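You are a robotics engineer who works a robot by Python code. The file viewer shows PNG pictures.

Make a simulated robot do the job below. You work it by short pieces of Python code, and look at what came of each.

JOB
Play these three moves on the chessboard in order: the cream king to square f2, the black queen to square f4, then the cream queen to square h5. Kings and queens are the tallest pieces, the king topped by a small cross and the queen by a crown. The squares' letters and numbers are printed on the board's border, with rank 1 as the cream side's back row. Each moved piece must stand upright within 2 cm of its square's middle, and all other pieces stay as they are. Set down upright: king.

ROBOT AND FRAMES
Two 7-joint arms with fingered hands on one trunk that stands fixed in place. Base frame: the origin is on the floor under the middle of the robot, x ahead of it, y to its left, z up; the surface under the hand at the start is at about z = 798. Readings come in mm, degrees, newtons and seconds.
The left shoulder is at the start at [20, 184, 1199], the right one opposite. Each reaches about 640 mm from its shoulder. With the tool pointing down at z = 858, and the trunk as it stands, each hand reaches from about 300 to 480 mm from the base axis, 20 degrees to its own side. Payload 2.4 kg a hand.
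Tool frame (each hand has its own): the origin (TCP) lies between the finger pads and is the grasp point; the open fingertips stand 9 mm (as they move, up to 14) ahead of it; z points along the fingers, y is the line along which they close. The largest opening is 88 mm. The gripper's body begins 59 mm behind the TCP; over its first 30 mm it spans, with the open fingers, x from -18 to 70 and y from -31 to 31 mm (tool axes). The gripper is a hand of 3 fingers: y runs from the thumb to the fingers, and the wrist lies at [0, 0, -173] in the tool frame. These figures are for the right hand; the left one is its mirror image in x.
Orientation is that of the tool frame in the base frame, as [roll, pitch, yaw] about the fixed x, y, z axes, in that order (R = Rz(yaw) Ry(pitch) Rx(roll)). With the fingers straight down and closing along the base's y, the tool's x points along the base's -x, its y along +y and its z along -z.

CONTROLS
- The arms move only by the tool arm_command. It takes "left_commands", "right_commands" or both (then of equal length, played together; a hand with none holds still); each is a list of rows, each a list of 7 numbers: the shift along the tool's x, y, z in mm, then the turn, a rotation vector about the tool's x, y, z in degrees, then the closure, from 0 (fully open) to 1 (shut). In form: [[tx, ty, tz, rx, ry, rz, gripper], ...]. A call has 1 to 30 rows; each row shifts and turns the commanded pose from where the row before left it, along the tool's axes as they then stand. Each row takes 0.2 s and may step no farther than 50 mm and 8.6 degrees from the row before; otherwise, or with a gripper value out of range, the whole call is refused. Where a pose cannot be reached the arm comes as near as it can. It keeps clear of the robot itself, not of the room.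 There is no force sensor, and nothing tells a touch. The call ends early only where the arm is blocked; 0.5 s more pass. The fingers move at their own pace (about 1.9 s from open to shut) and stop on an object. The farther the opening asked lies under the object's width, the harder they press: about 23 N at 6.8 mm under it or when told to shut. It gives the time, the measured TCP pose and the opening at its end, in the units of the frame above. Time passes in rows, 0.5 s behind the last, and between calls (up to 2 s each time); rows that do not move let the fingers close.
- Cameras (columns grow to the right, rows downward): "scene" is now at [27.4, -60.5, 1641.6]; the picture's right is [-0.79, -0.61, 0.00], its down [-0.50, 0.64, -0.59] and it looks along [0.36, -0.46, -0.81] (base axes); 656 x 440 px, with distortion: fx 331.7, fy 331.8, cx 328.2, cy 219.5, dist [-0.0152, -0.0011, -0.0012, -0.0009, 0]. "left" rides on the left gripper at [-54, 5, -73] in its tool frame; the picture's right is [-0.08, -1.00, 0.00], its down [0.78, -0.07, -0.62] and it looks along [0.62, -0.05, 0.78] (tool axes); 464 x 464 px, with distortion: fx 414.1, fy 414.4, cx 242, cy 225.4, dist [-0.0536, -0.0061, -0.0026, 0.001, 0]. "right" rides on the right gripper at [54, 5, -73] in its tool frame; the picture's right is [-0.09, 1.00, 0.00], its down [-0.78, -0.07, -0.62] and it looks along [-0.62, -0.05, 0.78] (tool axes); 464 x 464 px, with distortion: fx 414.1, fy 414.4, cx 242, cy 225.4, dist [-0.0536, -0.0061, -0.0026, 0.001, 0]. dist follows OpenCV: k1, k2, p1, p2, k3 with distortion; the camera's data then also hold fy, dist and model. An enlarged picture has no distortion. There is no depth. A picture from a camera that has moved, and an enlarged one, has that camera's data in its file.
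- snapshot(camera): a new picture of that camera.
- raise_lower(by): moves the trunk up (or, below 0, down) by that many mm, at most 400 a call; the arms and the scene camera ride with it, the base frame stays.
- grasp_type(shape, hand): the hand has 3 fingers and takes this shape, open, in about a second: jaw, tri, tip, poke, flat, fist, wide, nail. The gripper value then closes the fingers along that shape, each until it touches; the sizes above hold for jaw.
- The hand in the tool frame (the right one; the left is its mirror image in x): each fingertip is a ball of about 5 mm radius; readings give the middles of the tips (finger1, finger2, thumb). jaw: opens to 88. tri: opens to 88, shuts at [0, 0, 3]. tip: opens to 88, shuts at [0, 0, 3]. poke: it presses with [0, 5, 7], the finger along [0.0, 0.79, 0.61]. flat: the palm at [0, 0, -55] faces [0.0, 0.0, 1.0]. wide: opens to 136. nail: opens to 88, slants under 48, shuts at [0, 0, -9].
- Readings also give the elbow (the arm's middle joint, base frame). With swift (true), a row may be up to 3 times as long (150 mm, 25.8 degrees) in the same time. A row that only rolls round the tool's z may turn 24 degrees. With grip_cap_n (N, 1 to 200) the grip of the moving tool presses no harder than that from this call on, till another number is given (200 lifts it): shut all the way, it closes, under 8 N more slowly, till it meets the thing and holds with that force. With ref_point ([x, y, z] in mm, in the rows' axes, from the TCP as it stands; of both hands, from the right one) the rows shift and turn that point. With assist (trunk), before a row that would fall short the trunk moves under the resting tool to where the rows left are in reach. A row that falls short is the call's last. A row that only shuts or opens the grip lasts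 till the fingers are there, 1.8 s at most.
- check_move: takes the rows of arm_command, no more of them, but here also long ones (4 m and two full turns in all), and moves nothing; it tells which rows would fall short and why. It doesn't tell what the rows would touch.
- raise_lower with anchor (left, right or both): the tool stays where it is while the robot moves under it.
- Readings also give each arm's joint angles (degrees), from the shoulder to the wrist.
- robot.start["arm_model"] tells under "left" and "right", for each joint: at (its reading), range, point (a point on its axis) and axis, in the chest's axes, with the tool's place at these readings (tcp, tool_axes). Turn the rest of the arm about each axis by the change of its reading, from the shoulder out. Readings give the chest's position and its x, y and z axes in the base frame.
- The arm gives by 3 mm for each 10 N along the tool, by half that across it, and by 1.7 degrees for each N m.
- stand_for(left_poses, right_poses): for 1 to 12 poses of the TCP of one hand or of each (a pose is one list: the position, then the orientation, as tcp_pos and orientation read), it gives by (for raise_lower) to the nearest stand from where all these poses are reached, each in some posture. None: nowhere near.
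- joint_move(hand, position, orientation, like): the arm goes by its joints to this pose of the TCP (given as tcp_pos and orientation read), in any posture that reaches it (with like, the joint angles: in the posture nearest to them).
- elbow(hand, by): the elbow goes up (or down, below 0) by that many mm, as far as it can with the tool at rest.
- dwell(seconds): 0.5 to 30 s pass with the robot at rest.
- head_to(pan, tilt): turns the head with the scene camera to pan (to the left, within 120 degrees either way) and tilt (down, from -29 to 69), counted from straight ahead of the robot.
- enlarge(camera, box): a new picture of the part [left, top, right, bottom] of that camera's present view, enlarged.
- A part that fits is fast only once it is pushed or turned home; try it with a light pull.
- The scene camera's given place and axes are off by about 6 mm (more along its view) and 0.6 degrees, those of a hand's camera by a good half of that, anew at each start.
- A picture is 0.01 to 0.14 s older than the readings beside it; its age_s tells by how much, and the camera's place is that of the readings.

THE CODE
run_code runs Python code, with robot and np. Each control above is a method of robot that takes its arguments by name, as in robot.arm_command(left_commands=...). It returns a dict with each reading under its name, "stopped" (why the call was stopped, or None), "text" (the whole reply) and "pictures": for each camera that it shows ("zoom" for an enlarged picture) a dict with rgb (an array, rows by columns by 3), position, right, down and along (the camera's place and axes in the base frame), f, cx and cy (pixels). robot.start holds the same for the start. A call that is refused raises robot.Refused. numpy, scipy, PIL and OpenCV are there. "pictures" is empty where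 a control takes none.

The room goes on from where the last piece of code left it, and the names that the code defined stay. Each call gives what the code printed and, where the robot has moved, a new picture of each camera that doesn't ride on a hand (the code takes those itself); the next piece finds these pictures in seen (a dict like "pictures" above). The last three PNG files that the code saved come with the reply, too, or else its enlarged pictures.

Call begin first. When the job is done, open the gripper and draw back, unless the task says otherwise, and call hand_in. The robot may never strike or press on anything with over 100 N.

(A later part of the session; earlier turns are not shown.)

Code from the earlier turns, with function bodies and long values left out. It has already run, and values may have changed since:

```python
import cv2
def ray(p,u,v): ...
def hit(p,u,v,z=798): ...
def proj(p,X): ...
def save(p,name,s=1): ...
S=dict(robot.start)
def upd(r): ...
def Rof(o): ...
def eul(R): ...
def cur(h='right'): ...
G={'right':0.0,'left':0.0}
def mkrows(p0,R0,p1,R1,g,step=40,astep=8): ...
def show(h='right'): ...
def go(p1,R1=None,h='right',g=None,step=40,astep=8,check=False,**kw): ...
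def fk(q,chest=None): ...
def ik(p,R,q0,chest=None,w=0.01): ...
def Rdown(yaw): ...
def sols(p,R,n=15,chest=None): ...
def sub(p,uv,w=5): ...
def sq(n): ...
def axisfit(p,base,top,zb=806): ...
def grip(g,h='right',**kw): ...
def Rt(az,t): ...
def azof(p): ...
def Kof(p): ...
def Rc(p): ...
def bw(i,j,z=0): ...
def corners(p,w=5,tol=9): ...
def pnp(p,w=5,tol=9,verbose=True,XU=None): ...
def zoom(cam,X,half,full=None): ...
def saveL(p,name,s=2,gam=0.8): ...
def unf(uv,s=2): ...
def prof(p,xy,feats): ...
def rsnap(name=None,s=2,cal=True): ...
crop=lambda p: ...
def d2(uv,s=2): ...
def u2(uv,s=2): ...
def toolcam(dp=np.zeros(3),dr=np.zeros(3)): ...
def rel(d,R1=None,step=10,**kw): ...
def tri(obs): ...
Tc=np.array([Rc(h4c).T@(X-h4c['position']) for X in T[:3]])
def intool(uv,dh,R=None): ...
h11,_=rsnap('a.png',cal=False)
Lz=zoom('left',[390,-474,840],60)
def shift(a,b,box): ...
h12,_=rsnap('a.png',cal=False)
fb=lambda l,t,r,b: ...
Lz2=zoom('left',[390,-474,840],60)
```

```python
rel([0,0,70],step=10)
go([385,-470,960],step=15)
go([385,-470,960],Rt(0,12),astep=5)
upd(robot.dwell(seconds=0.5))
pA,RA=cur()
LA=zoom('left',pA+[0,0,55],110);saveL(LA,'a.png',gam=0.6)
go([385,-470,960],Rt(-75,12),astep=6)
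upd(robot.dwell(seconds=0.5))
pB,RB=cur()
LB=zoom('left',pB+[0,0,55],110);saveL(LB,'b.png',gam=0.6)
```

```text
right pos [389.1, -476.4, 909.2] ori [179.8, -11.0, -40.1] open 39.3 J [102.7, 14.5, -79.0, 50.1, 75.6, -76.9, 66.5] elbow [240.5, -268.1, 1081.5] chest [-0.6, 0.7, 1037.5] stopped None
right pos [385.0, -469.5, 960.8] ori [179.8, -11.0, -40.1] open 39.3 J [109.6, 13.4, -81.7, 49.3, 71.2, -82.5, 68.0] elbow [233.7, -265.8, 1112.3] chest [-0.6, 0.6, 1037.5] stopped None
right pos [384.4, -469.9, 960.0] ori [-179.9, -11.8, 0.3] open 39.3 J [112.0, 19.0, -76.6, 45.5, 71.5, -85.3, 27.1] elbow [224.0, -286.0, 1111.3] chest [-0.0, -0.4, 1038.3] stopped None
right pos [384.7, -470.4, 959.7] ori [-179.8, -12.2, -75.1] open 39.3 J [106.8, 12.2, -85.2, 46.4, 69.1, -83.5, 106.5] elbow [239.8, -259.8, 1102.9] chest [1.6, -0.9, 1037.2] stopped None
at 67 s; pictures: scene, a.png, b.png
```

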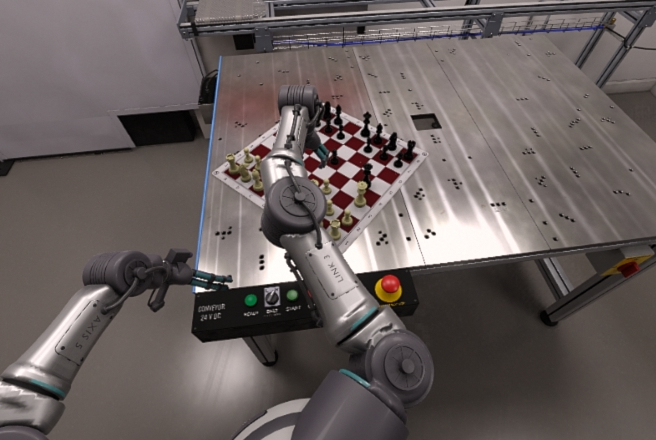

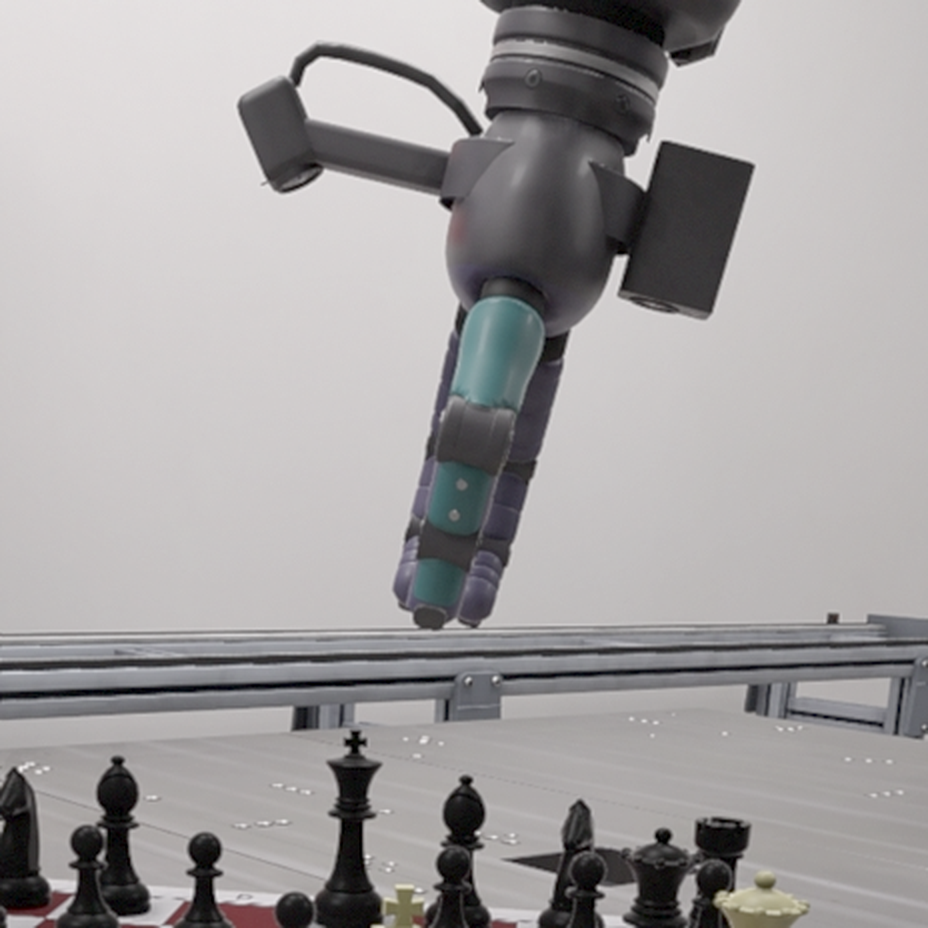

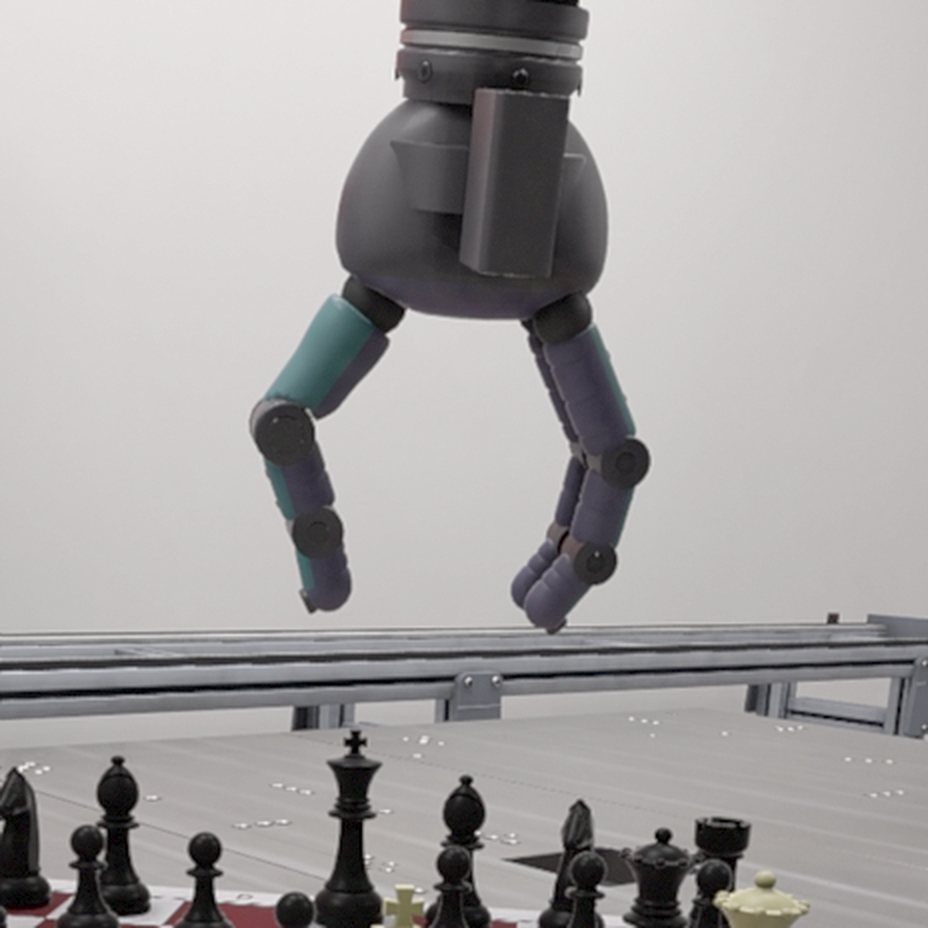

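```python
grip(0.5)
go([335,-570,960],Rt(-38,31),step=20,astep=6)
upd(robot.dwell(seconds=0.5));rsnap()
go([317,-606,915],Rt(-38,31),step=12)
upd(robot.dwell(seconds=1))
h14,h14c=rsnap('a.png')
Lz=zoom('left',[310,-590,865],62);saveL(Lz,'b.png')
```

```text
0.5 42.9 [[8.9, 27.5, 3.6], [-8.0, 27.0, 2.4], [-0.1, -27.0, 3.1]] None
right pos [336.1, -569.0, 960.2] ori [180.0, -30.9, -37.8] open 43.3 J [113.5, 21.7, -81.3, 64.9, 86.9, -63.6, 37.5] elbow [217.4, -296.1, 1121.4] chest [0.3, -0.4, 1039.1] stopped None
n 14 dpos [4.  0.8 1.9] drot [0.5, -0.35, -0.49] err med 0.15 max 0.46
right pos [316.1, -605.7, 915.1] ori [-179.9, -30.9, -37.9] open 43.3 J [108.6, 32.6, -76.0, 56.0, 88.5, -59.8, 34.8] elbow [200.8, -334.9, 1093.8] chest [0.2, -0.6, 1039.1] stopped None
n 8 dpos [5.7 0.4 1.1] drot [0.25, -0.25, -0.41] err med 0.13 max 0.32
at 72 s; pictures: scene, a.png, b.png
```

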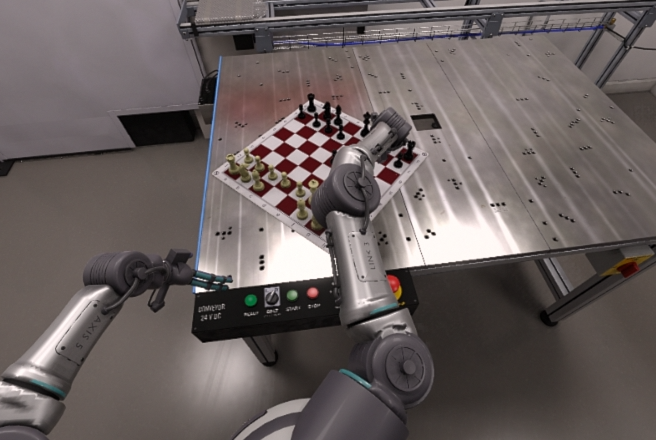

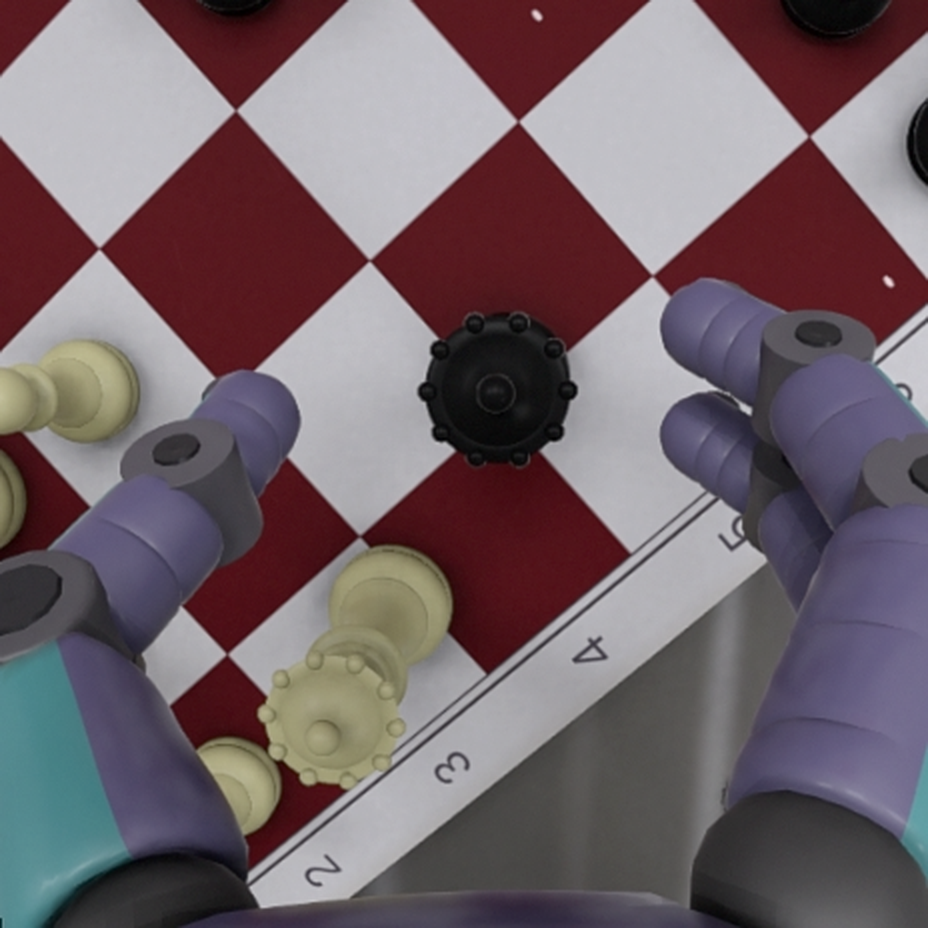

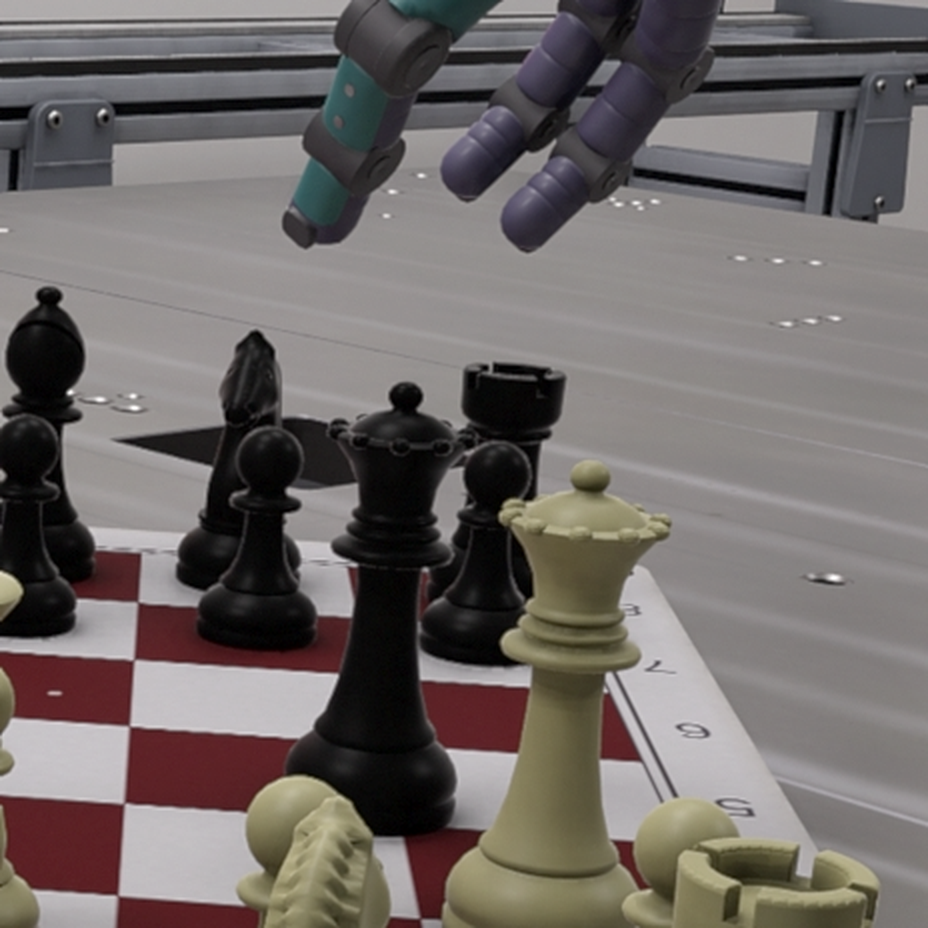

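```python
TcC=(Tc[0]+Tc[1])/4+Tc[2]/2
def tipc(c): return c['position']+Rc(c)@TcC
def offs(X,c):
    y=cur()[1][:,1];u=np.cross([0,0,1],y);d=X-tipc(c);return d,round(d@u,1),round(d@y,1)
qb=hit(h14c,*d2((497,391)),z=868.5);Qc=hit(h14c,*d2((331,720)),z=868.5)
print('tips',tipc(h14c),'q',qb,hit(h14c,*d2((496,393)),z=875),'Q',Qc)
print(offs(qb,h14c),offs(Qc,h14c))
print(intool(d2((497,391)),868.5-tipc(h14c)[2]))
d=qb-tipc(h14c)-1.0*cur()[1][:,1];print(d)
if np.linalg.norm(d[:2])<6:
    rel([d[0],d[1],-10],step=5)
    rel([0,0,-40],step=8)
    upd(robot.dwell(seconds=0.5))
    h15,h15c=rsnap('a.png')
    Lz=zoom('left',[305,-580,865],70);saveL(Lz,'b.png')
```

```text
tips [ 324.4 -605.1  908.6] q [ 322.9 -605.1  868.5] [ 322.8 -605.2  875. ] Q [ 298.5 -543.1  868.5]
(array([ -1.5,  -0. , -40.1]), np.float64(-1.2), np.float64(1.0)) (array([-25.9,  62. , -40.1]), np.float64(-58.5), np.float64(-33.0))
(array([ -1.1,   0.6, -40.1]), np.float64(-1.2), np.float64(0.3))
[ -0.9   0.7 -40.1]
right pos [314.7, -606.2, 903.9] ori [180.0, -30.9, -37.8] open 43.3 J [107.4, 33.1, -74.3, 56.2, 89.2, -58.4, 33.6] elbow [199.2, -337.2, 1085.7] chest [0.3, -0.5, 1039.1] stopped None
right pos [313.7, -607.6, 864.1] ori [180.0, -30.9, -37.9] open 43.3 J [100.2, 34.6, -69.6, 55.1, 94.6, -54.9, 30.9] elbow [204.7, -341.2, 1061.5] chest [1.4, 0.2, 1040.6] stopped None
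n 6 dpos [ 2.8 -0.3  1.8] drot [0.99, -0.97, -0.66] err med 0.31 max 5.81
at 75 s; pictures: scene, a.png, b.png
```

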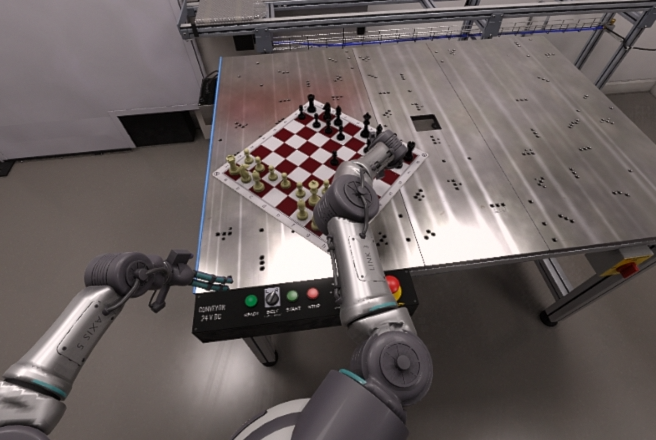

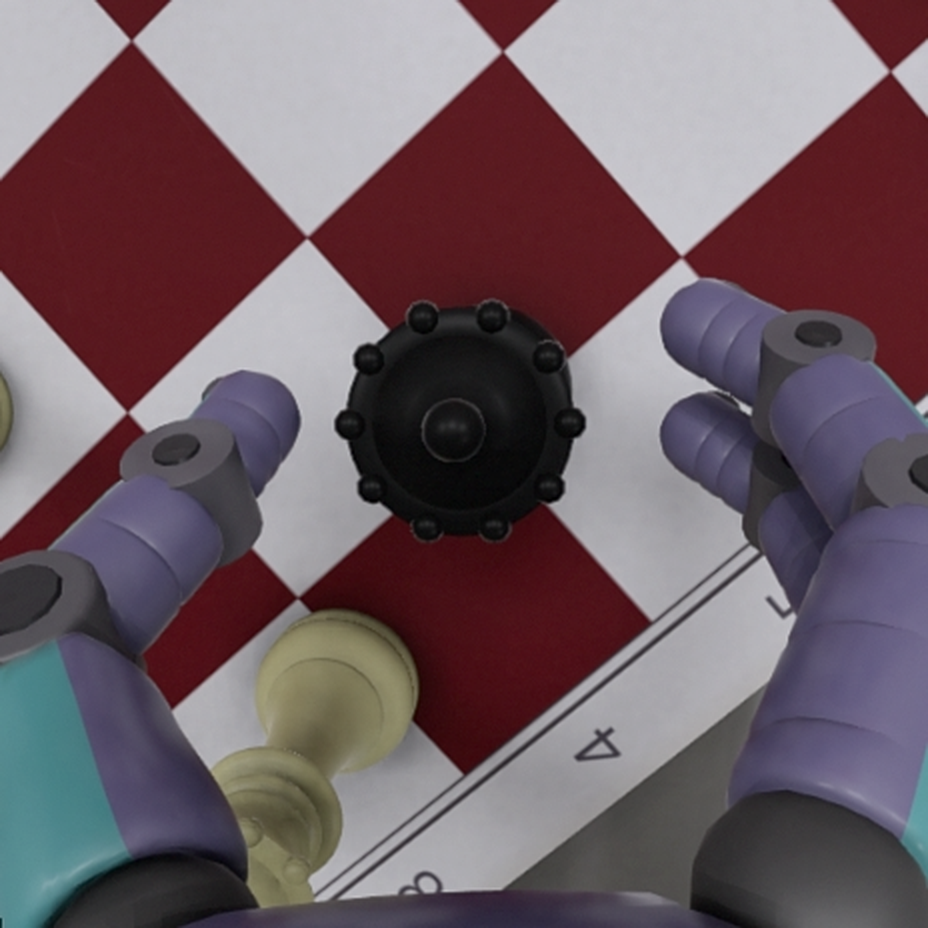

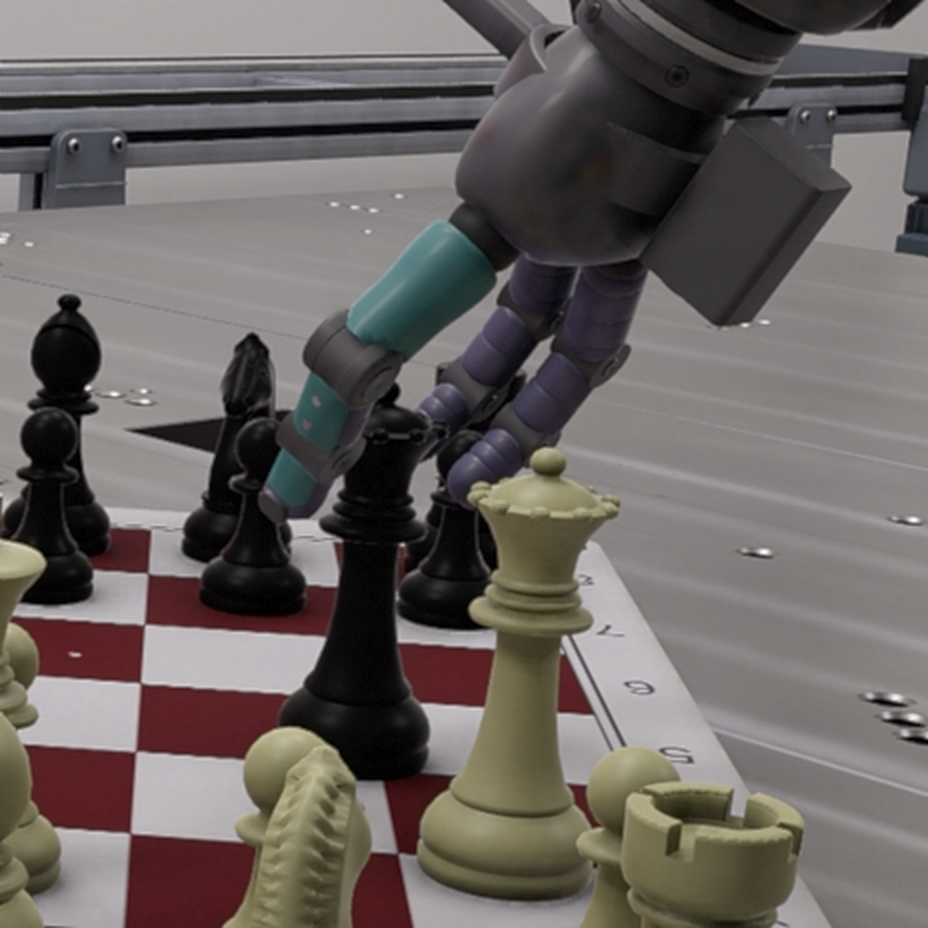

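```python
h15c=pnp(h15,XU=(h15c['X'],h15c['U']));tz=tipc(h15c);print(tz)
X,u,y=intool(d2((459,422)),868.5-tz[2]);print(X,u,y,offs(qb,h15c))
d=X-1.0*cur()[1][:,1]
rel([d[0],d[1],-8],step=4)
rel([0,0,831.5-tz[2]+8],step=5)
grip(0.68)
h16,h16c=rsnap('a.png')
Lz=zoom('left',[305,-580,855],60);saveL(Lz,'b.png',gam=0.65)
```

```text
n 5 dpos [ 5.2 -0.3  2. ] drot [0.37, -0.47, -0.44] err med 0.20 max 0.27
[ 323.  -607.5  857.1]
[-0.1  2.5 11.4] -1.6 -1.9 (array([-0.2,  2.4, 11.4]), np.float64(-1.6), np.float64(-1.7))
right pos [314.9, -604.9, 857.5] ori [180.0, -30.9, -37.8] open 43.3 J [99.7, 34.1, -68.3, 56.2, 95.2, -53.9, 29.8] elbow [203.2, -339.8, 1060.1] chest [1.4, 0.2, 1040.6] stopped None
right pos [315.0, -602.7, 838.9] ori [180.0, -30.9, -37.9] open 43.3 J [97.1, 34.6, -65.1, 55.6, 96.4, -51.6, 28.6] elbow [205.2, -337.5, 1052.1] chest [1.4, 0.2, 1040.6] stopped None
0.68 28.7 [[7.9, 19.7, 4.3], [-7.7, 20.2, 3.0], [-0.3, -20.5, 2.1]] None
n 4 dpos [14.5  8.4  2.3] drot [-1.43, 4.51, 0.03] err med 0.24 max 3.68
at 78 s; pictures: scene, a.png, b.png
```

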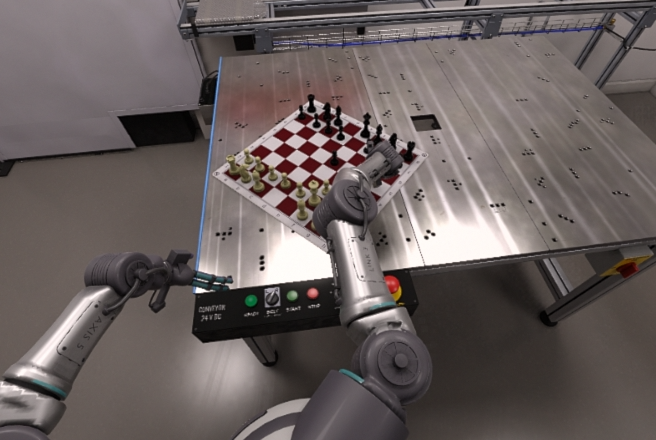

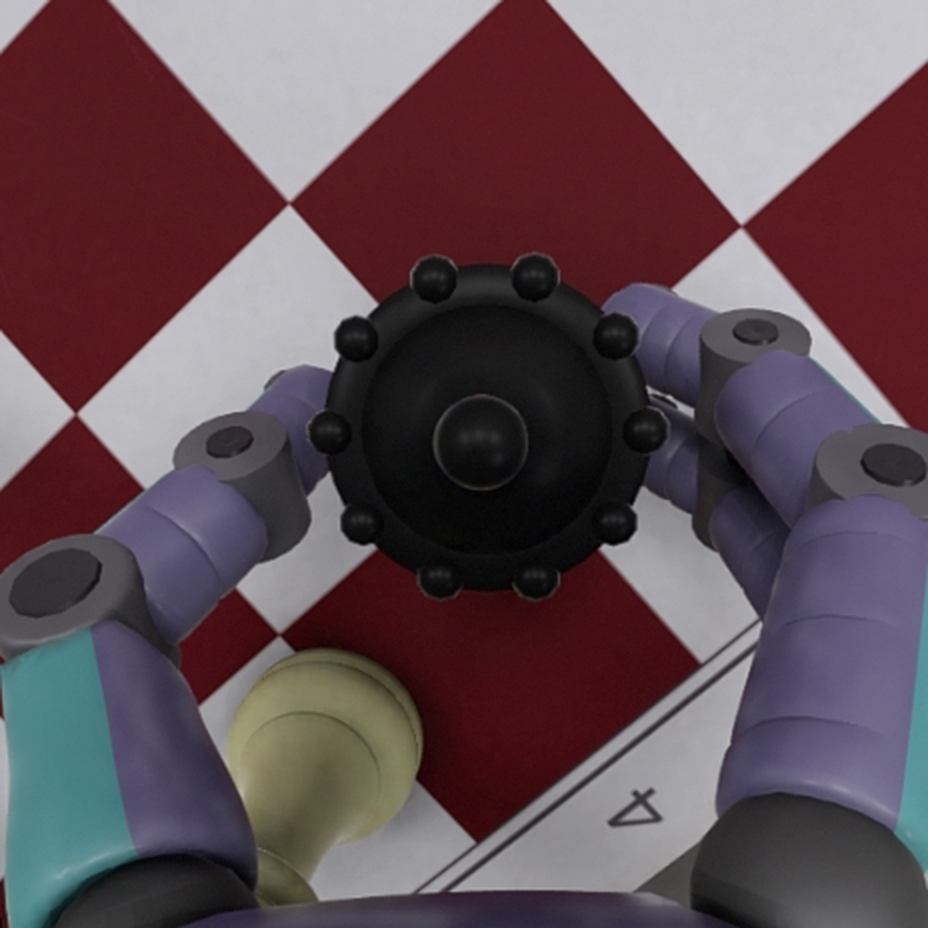

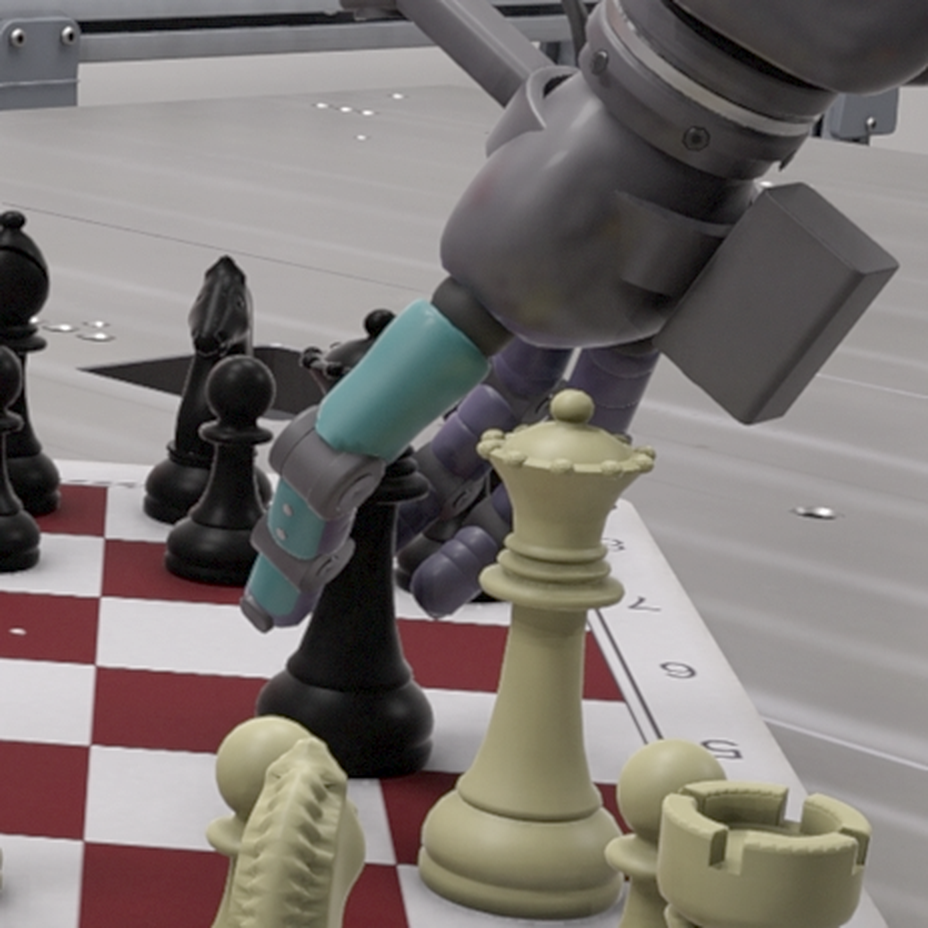

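```python
X,u,y=intool(d2((487,430)),868.5-831.5);print(X,u,y)
if abs(u)<1.5 and abs(y-1)<2:
    grip(1.0,grip_cap_n=5)
    upd(robot.dwell(seconds=0.5));print(S['right_opening'],S['right_fingertips'])
    h17,_=rsnap('a.png',cal=False)
    Lz=zoom('left',[305,-580,855],60);saveL(Lz,'b.png',gam=0.65)
    Pq=cur()[0].copy();print(Pq)
```

```text
[-1.6 -1.9 37. ] -0.2 2.5
1.0 9.5 [[8.2, 8.8, 4.3], [-7.6, 10.3, 3.4], [-0.5, -10.3, 1.6]] None
9.2 [[8.2, 8.8, 4.3], [-7.6, 10.3, 3.4], [-0.5, -10.3, 1.6]]
[ 315.1 -602.8  838.5]
at 81 s; pictures: scene, a.png, b.png
```

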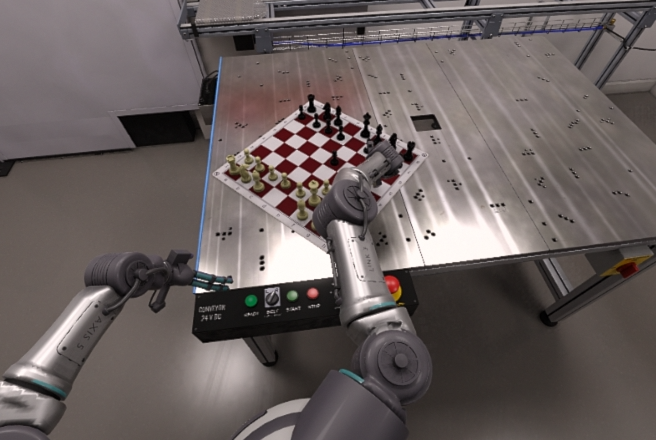

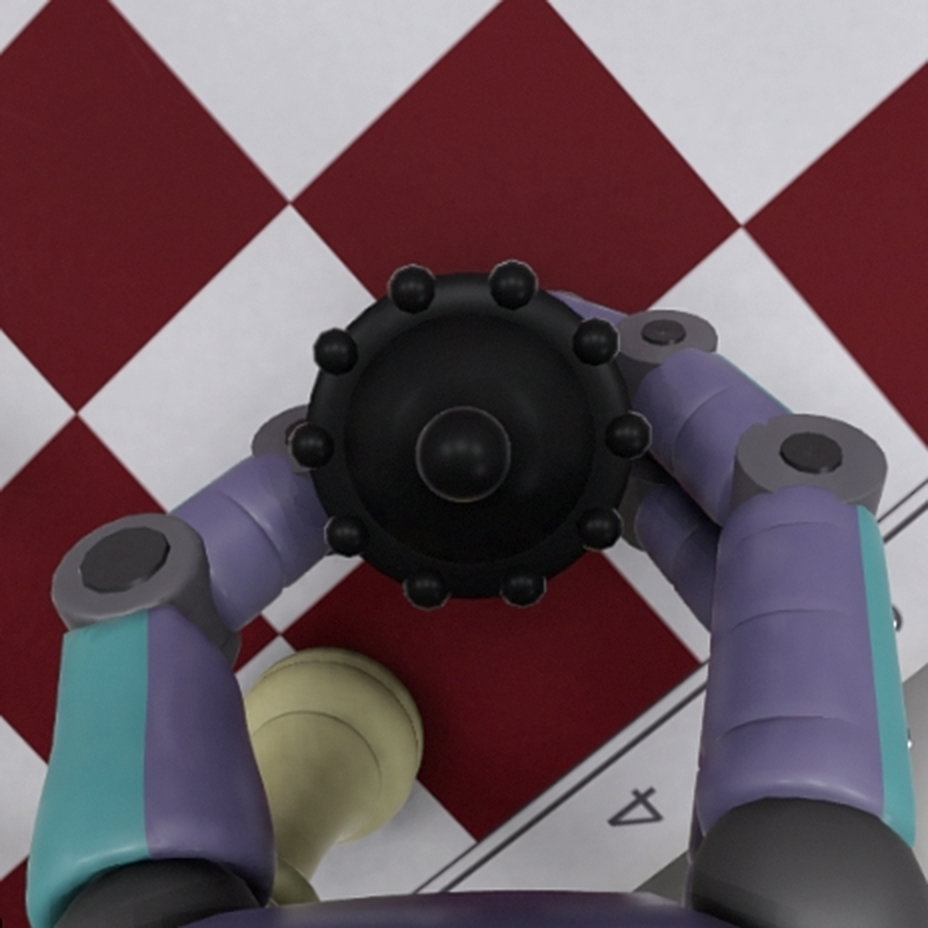

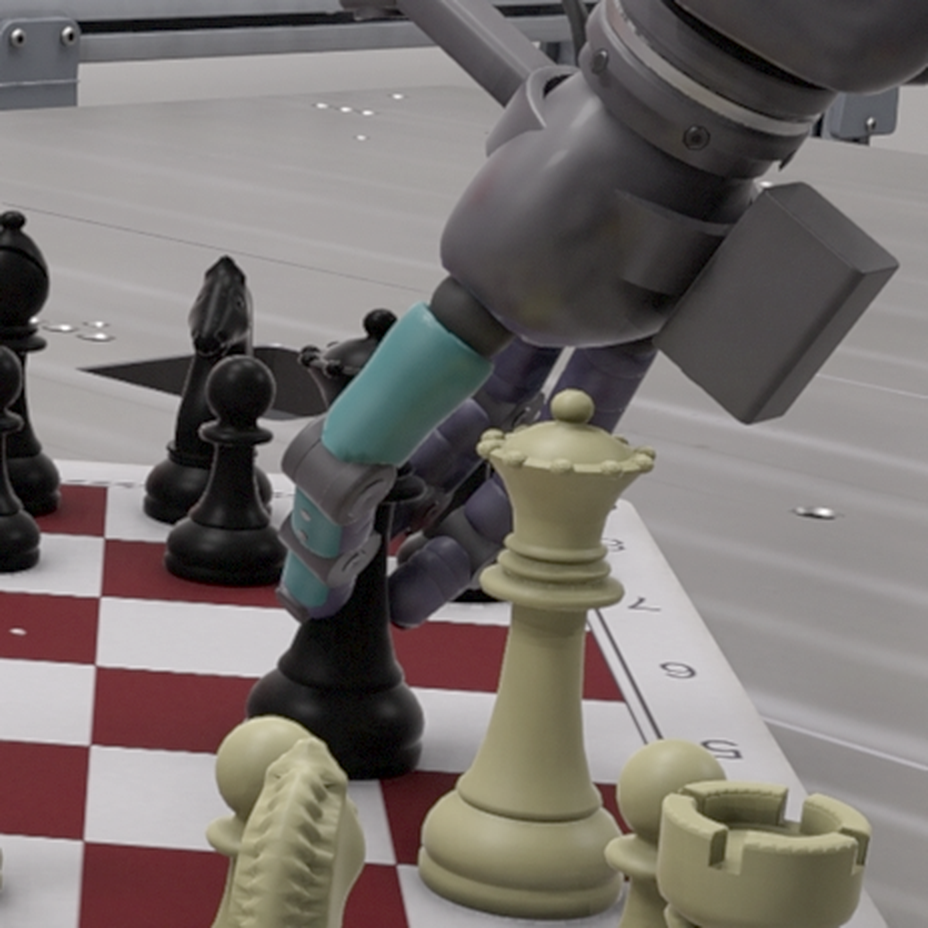

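```python
rel([0,0,28],step=6)
h18,_=rsnap('a.png',cal=False)
Lz=zoom('left',[305,-580,865],60);saveL(Lz,'b.png',gam=0.65)
print(S['right_fingertips'])
```

```text
right pos [316.1, -603.7, 866.2] ori [180.0, -30.9, -37.8] open 9.1 J [101.8, 33.7, -68.7, 57.0, 93.2, -54.1, 30.2] elbow [204.5, -338.3, 1070.9] chest [1.4, 0.2, 1040.6] stopped None
[[8.0, 8.9, 3.6], [-7.6, 10.3, 3.4], [-0.5, -10.3, 1.6]]
at 82 s; pictures: scene, a.png, b.png
```

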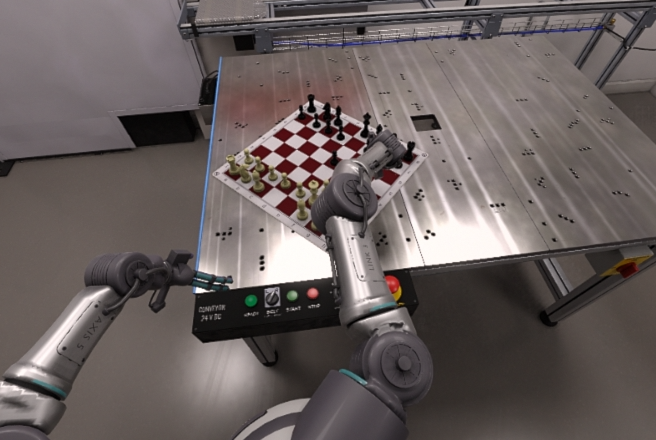

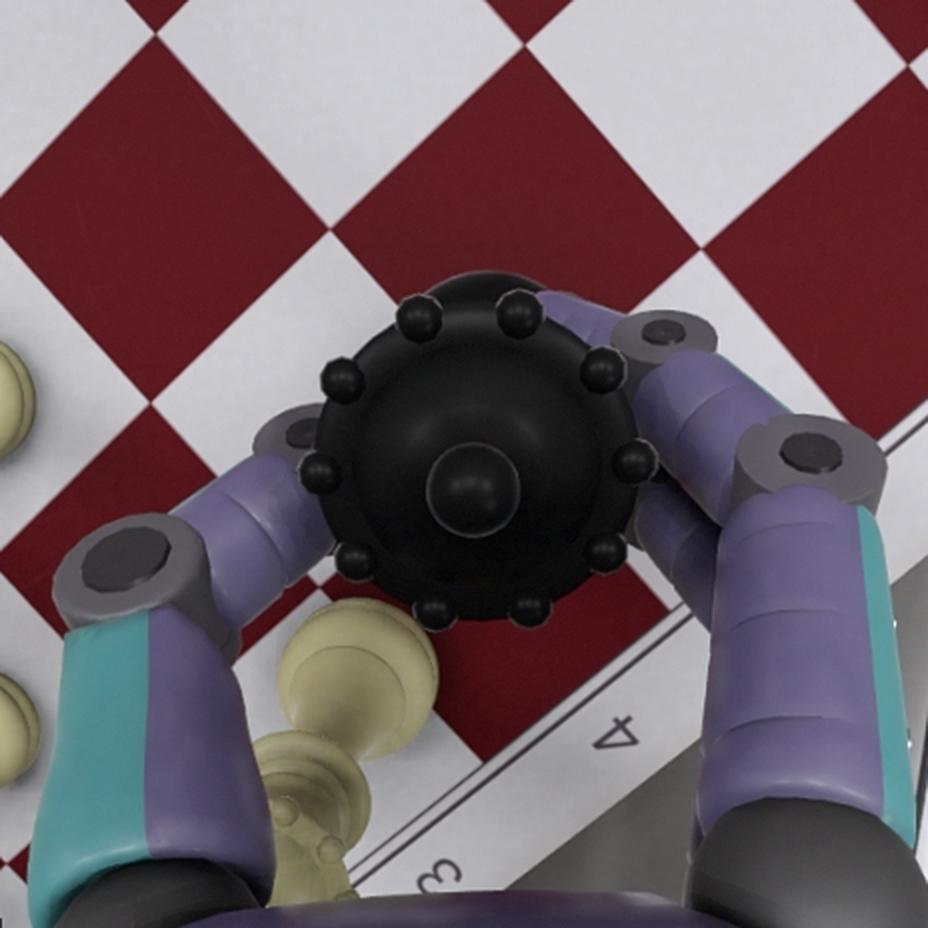

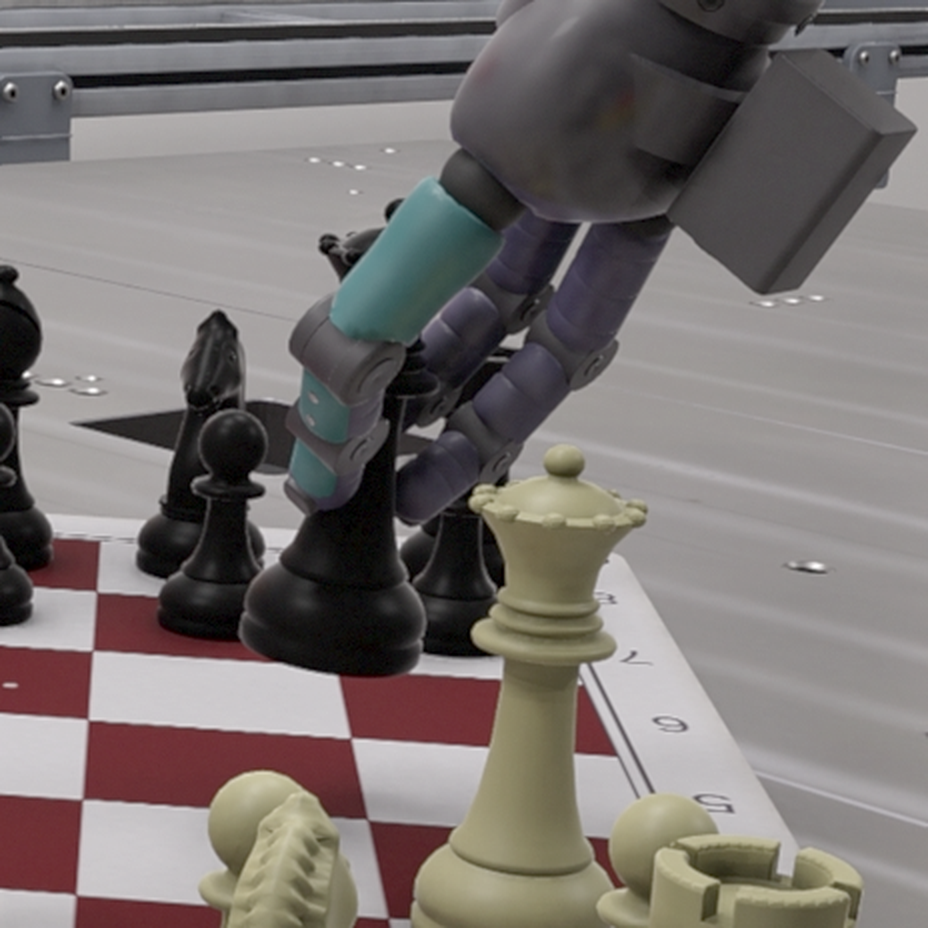

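```python
def path(wps,g=None,h='right',**kw):
    p0,R0=cur(h);rows=[];g=G[h] if g is None else g
    for p1,R1,st in wps:
        p1=np.array(p1,float);rows+=mkrows(p0,R0,p1,R1,g,st,4);p0,R0=p1,R1
    r=upd(robot.arm_command(**{h+'_commands':rows},**kw));show(h);return r
R4=Rt(-46,26)
path([([382,-571.5,866],R4,14),([382,-571.5,846],R4,7)])
h19,_=rsnap('a.png',cal=False)
Lz=zoom('left',[388,-574,845],55);saveL(Lz,'b.png',gam=0.65)
print(S['right_fingertips'])
```

```text
right pos [380.1, -573.3, 846.0] ori [-179.7, -26.0, -46.3] open 9.1 J [90.8, 32.1, -71.1, 33.7, 83.2, -55.5, 68.1] elbow [209.2, -331.2, 1032.7] chest [-0.9, -0.7, 1038.1] stopped None
[[8.0, 8.9, 3.6], [-7.6, 10.3, 3.4], [-0.5, -10.3, 1.6]]
at 84 s; pictures: scene, a.png, b.png
```

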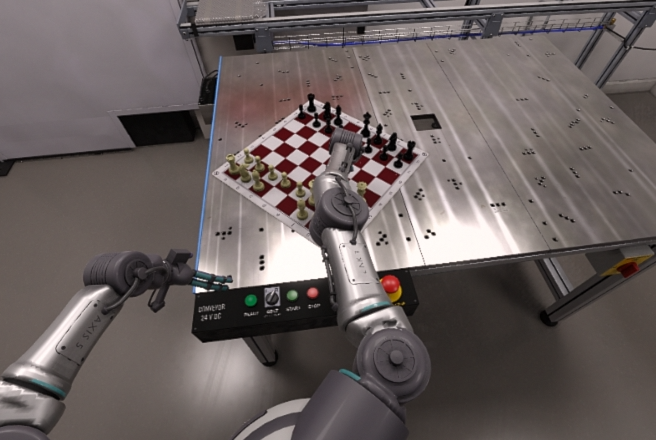

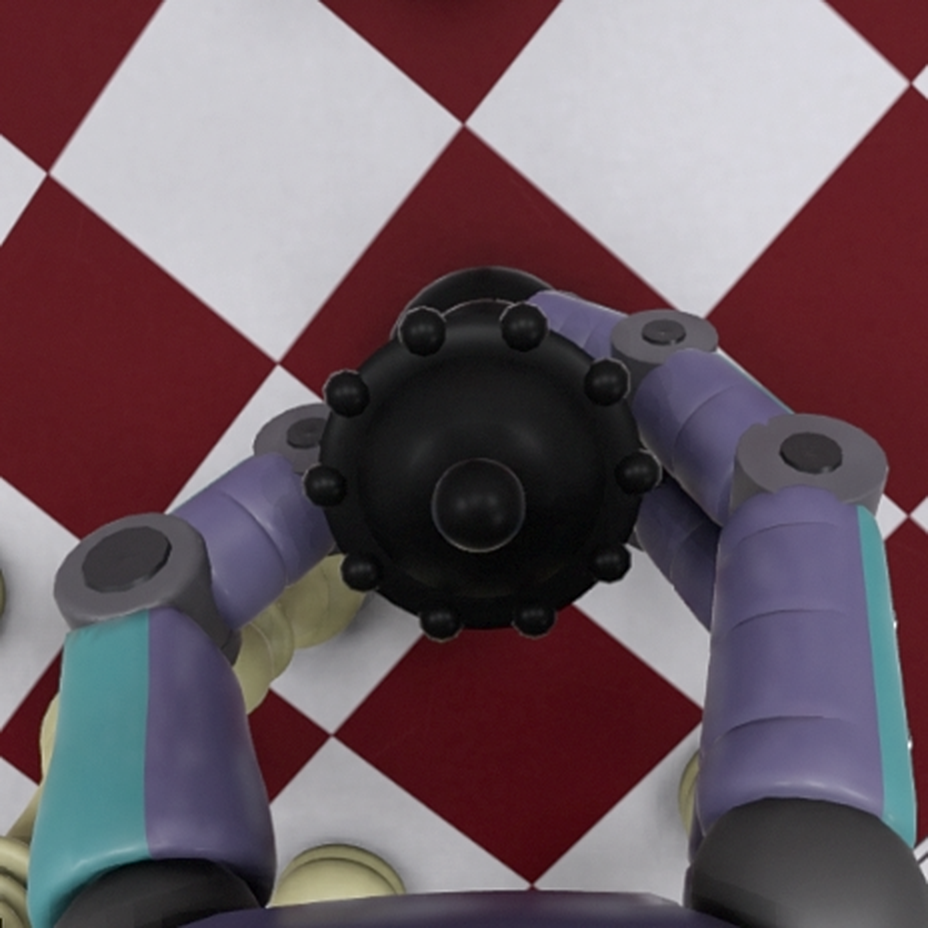

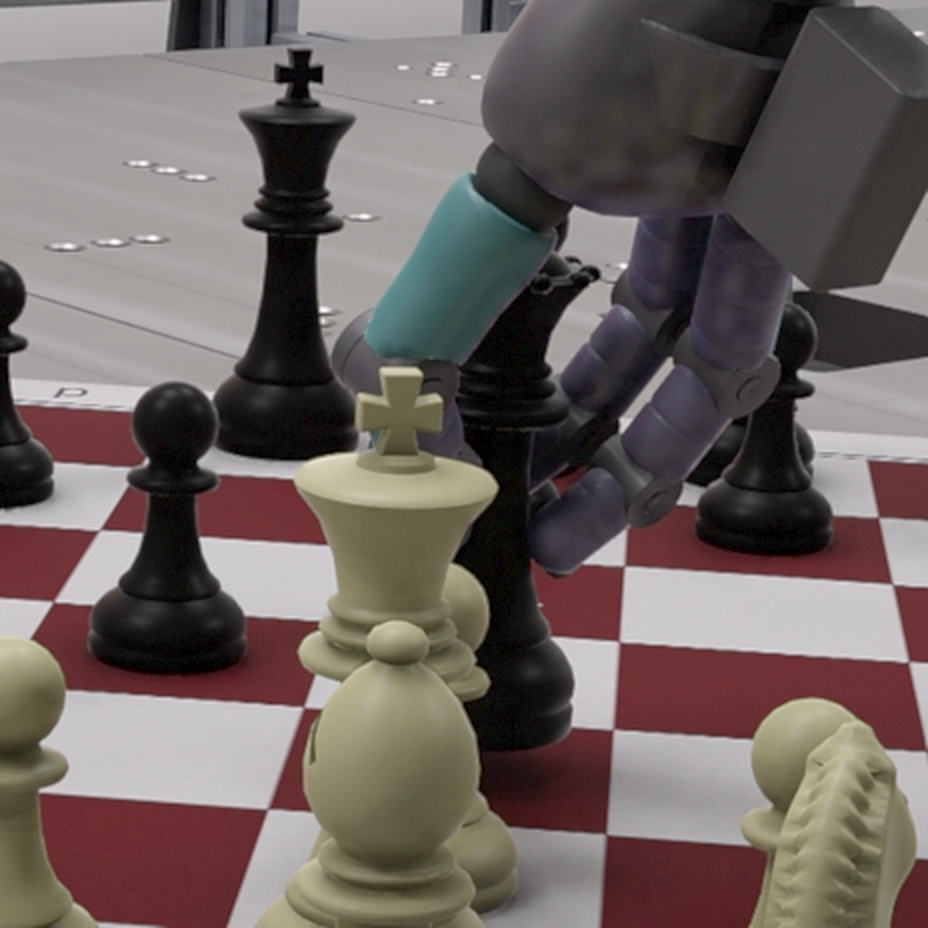

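```python
CR={(5,4):(463,124),(5,3):(277,364),(4,3):(48,174),(6,5):(911,84),(7,4):(908,515),(6,2):(332,735)}
h19c=pnp(h19,XU=(np.array([bw(*k) for k in CR]),sub(h19,d2(list(CR.values())),4).astype(float)))
tz=tipc(h19c);print(tz,bw(5.5,3.5))
d=bw(5.5,3.5)-tz;d[:2]=np.clip(d[:2],-3,3)
rel([d[0],d[1],-3],step=3)
rel([0,0,-3.5],step=1.5)
h20,_=rsnap('a.png',cal=False)
Lz2=zoom('left',[388,-574,845],55);saveL(Lz2,'b.png',gam=0.65)
```

```text
n 6 dpos [4.9 1.4 3.1] drot [0.44, -0.4, -0.42] err med 0.20 max 0.27
[ 389.  -572.   838.7] [ 392.2 -573.6  798. ]
right pos [382.7, -573.5, 842.5] ori [-179.8, -26.0, -46.2] open 9.1 J [89.4, 33.7, -71.2, 29.5, 82.7, -55.7, 70.8] elbow [208.2, -335.0, 1028.6] chest [-0.9, -0.7, 1038.1] stopped None
right pos [383.0, -573.3, 840.4] ori [-179.7, -26.0, -46.3] open 9.2 J [89.0, 33.6, -70.8, 29.8, 82.9, -55.3, 70.5] elbow [203.9, -336.5, 1027.8] chest [-0.8, -0.7, 1038.1] stopped None
at 86 s; pictures: scene, a.png, b.png
```

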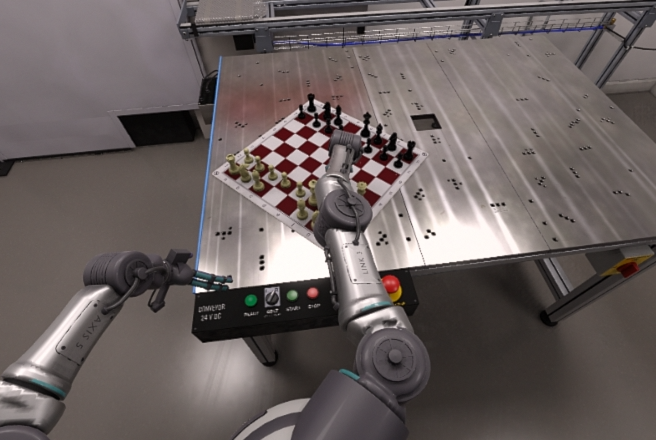

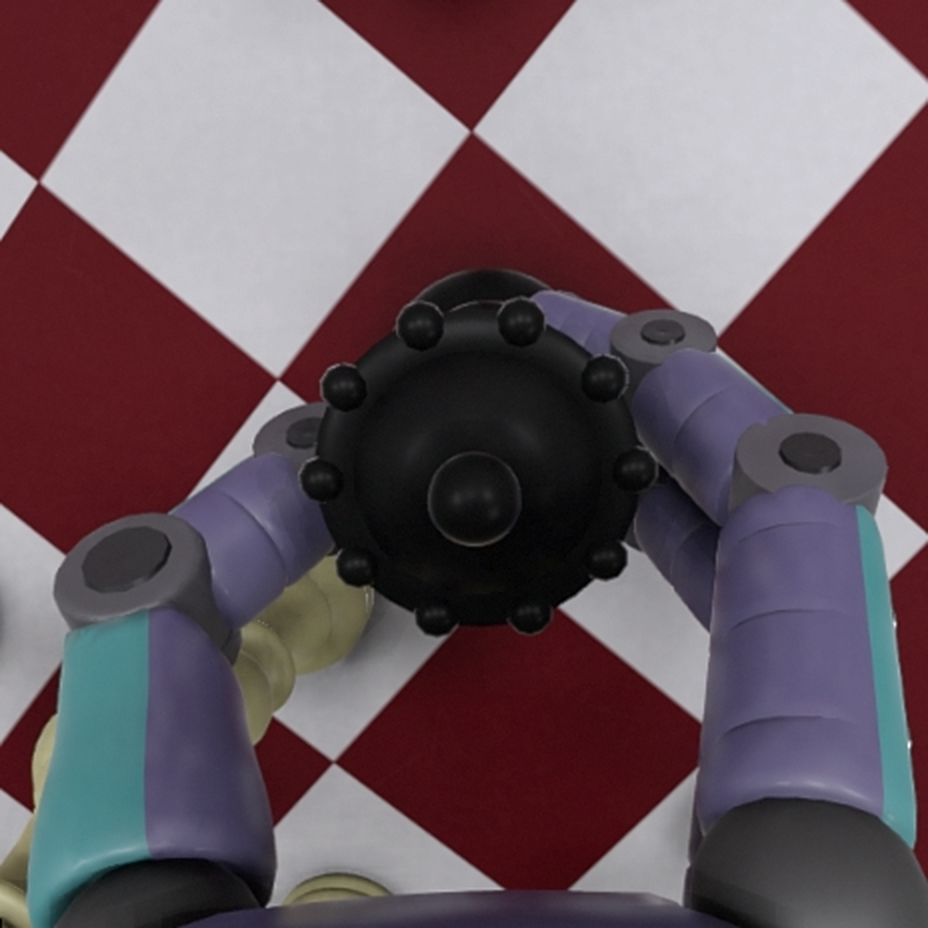

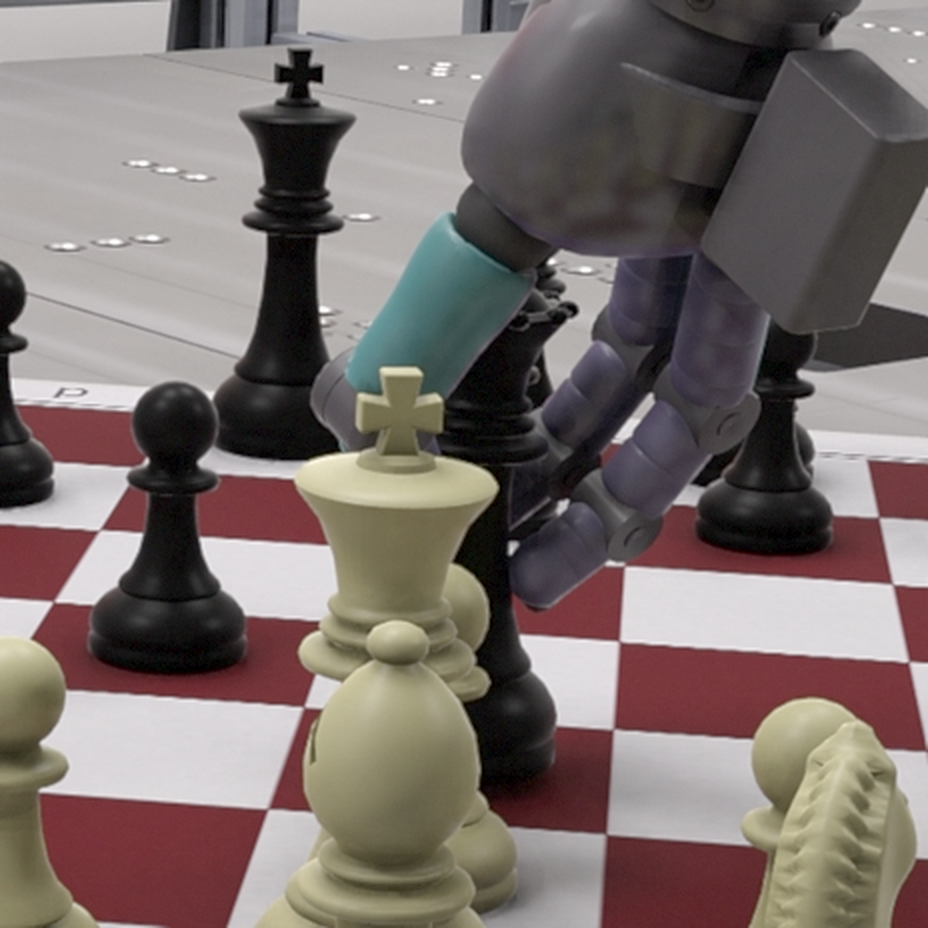

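```python
rel([0,0,-0.8],step=1)
grip(0.78);grip(0.53)
h21,_=rsnap('a.png',cal=False)
Lz2=zoom('left',[388,-574,845],55);saveL(Lz2,'b.png',gam=0.65)
print(intool(d2((480,470)),36.5))
```

```text
right pos [385.3, -574.0, 839.7] ori [-179.7, -26.0, -46.2] open 9.2 J [88.6, 34.1, -70.8, 28.6, 82.8, -55.3, 71.3] elbow [202.1, -338.6, 1026.6] chest [-0.9, -0.7, 1038.1] stopped None
0.78 18.9 [[7.2, 14.7, 3.4], [-7.2, 14.9, 2.7], [0.8, -15.4, 1.3]] None
0.53 41.2 [[8.3, 26.0, 3.9], [-7.7, 26.0, 4.6], [0.4, -27.2, 3.1]] None
(array([-1.4, -1.2, 36.5]), np.float64(-0.2), np.float64(1.7))
at 89 s; pictures: scene, a.png, b.png
```

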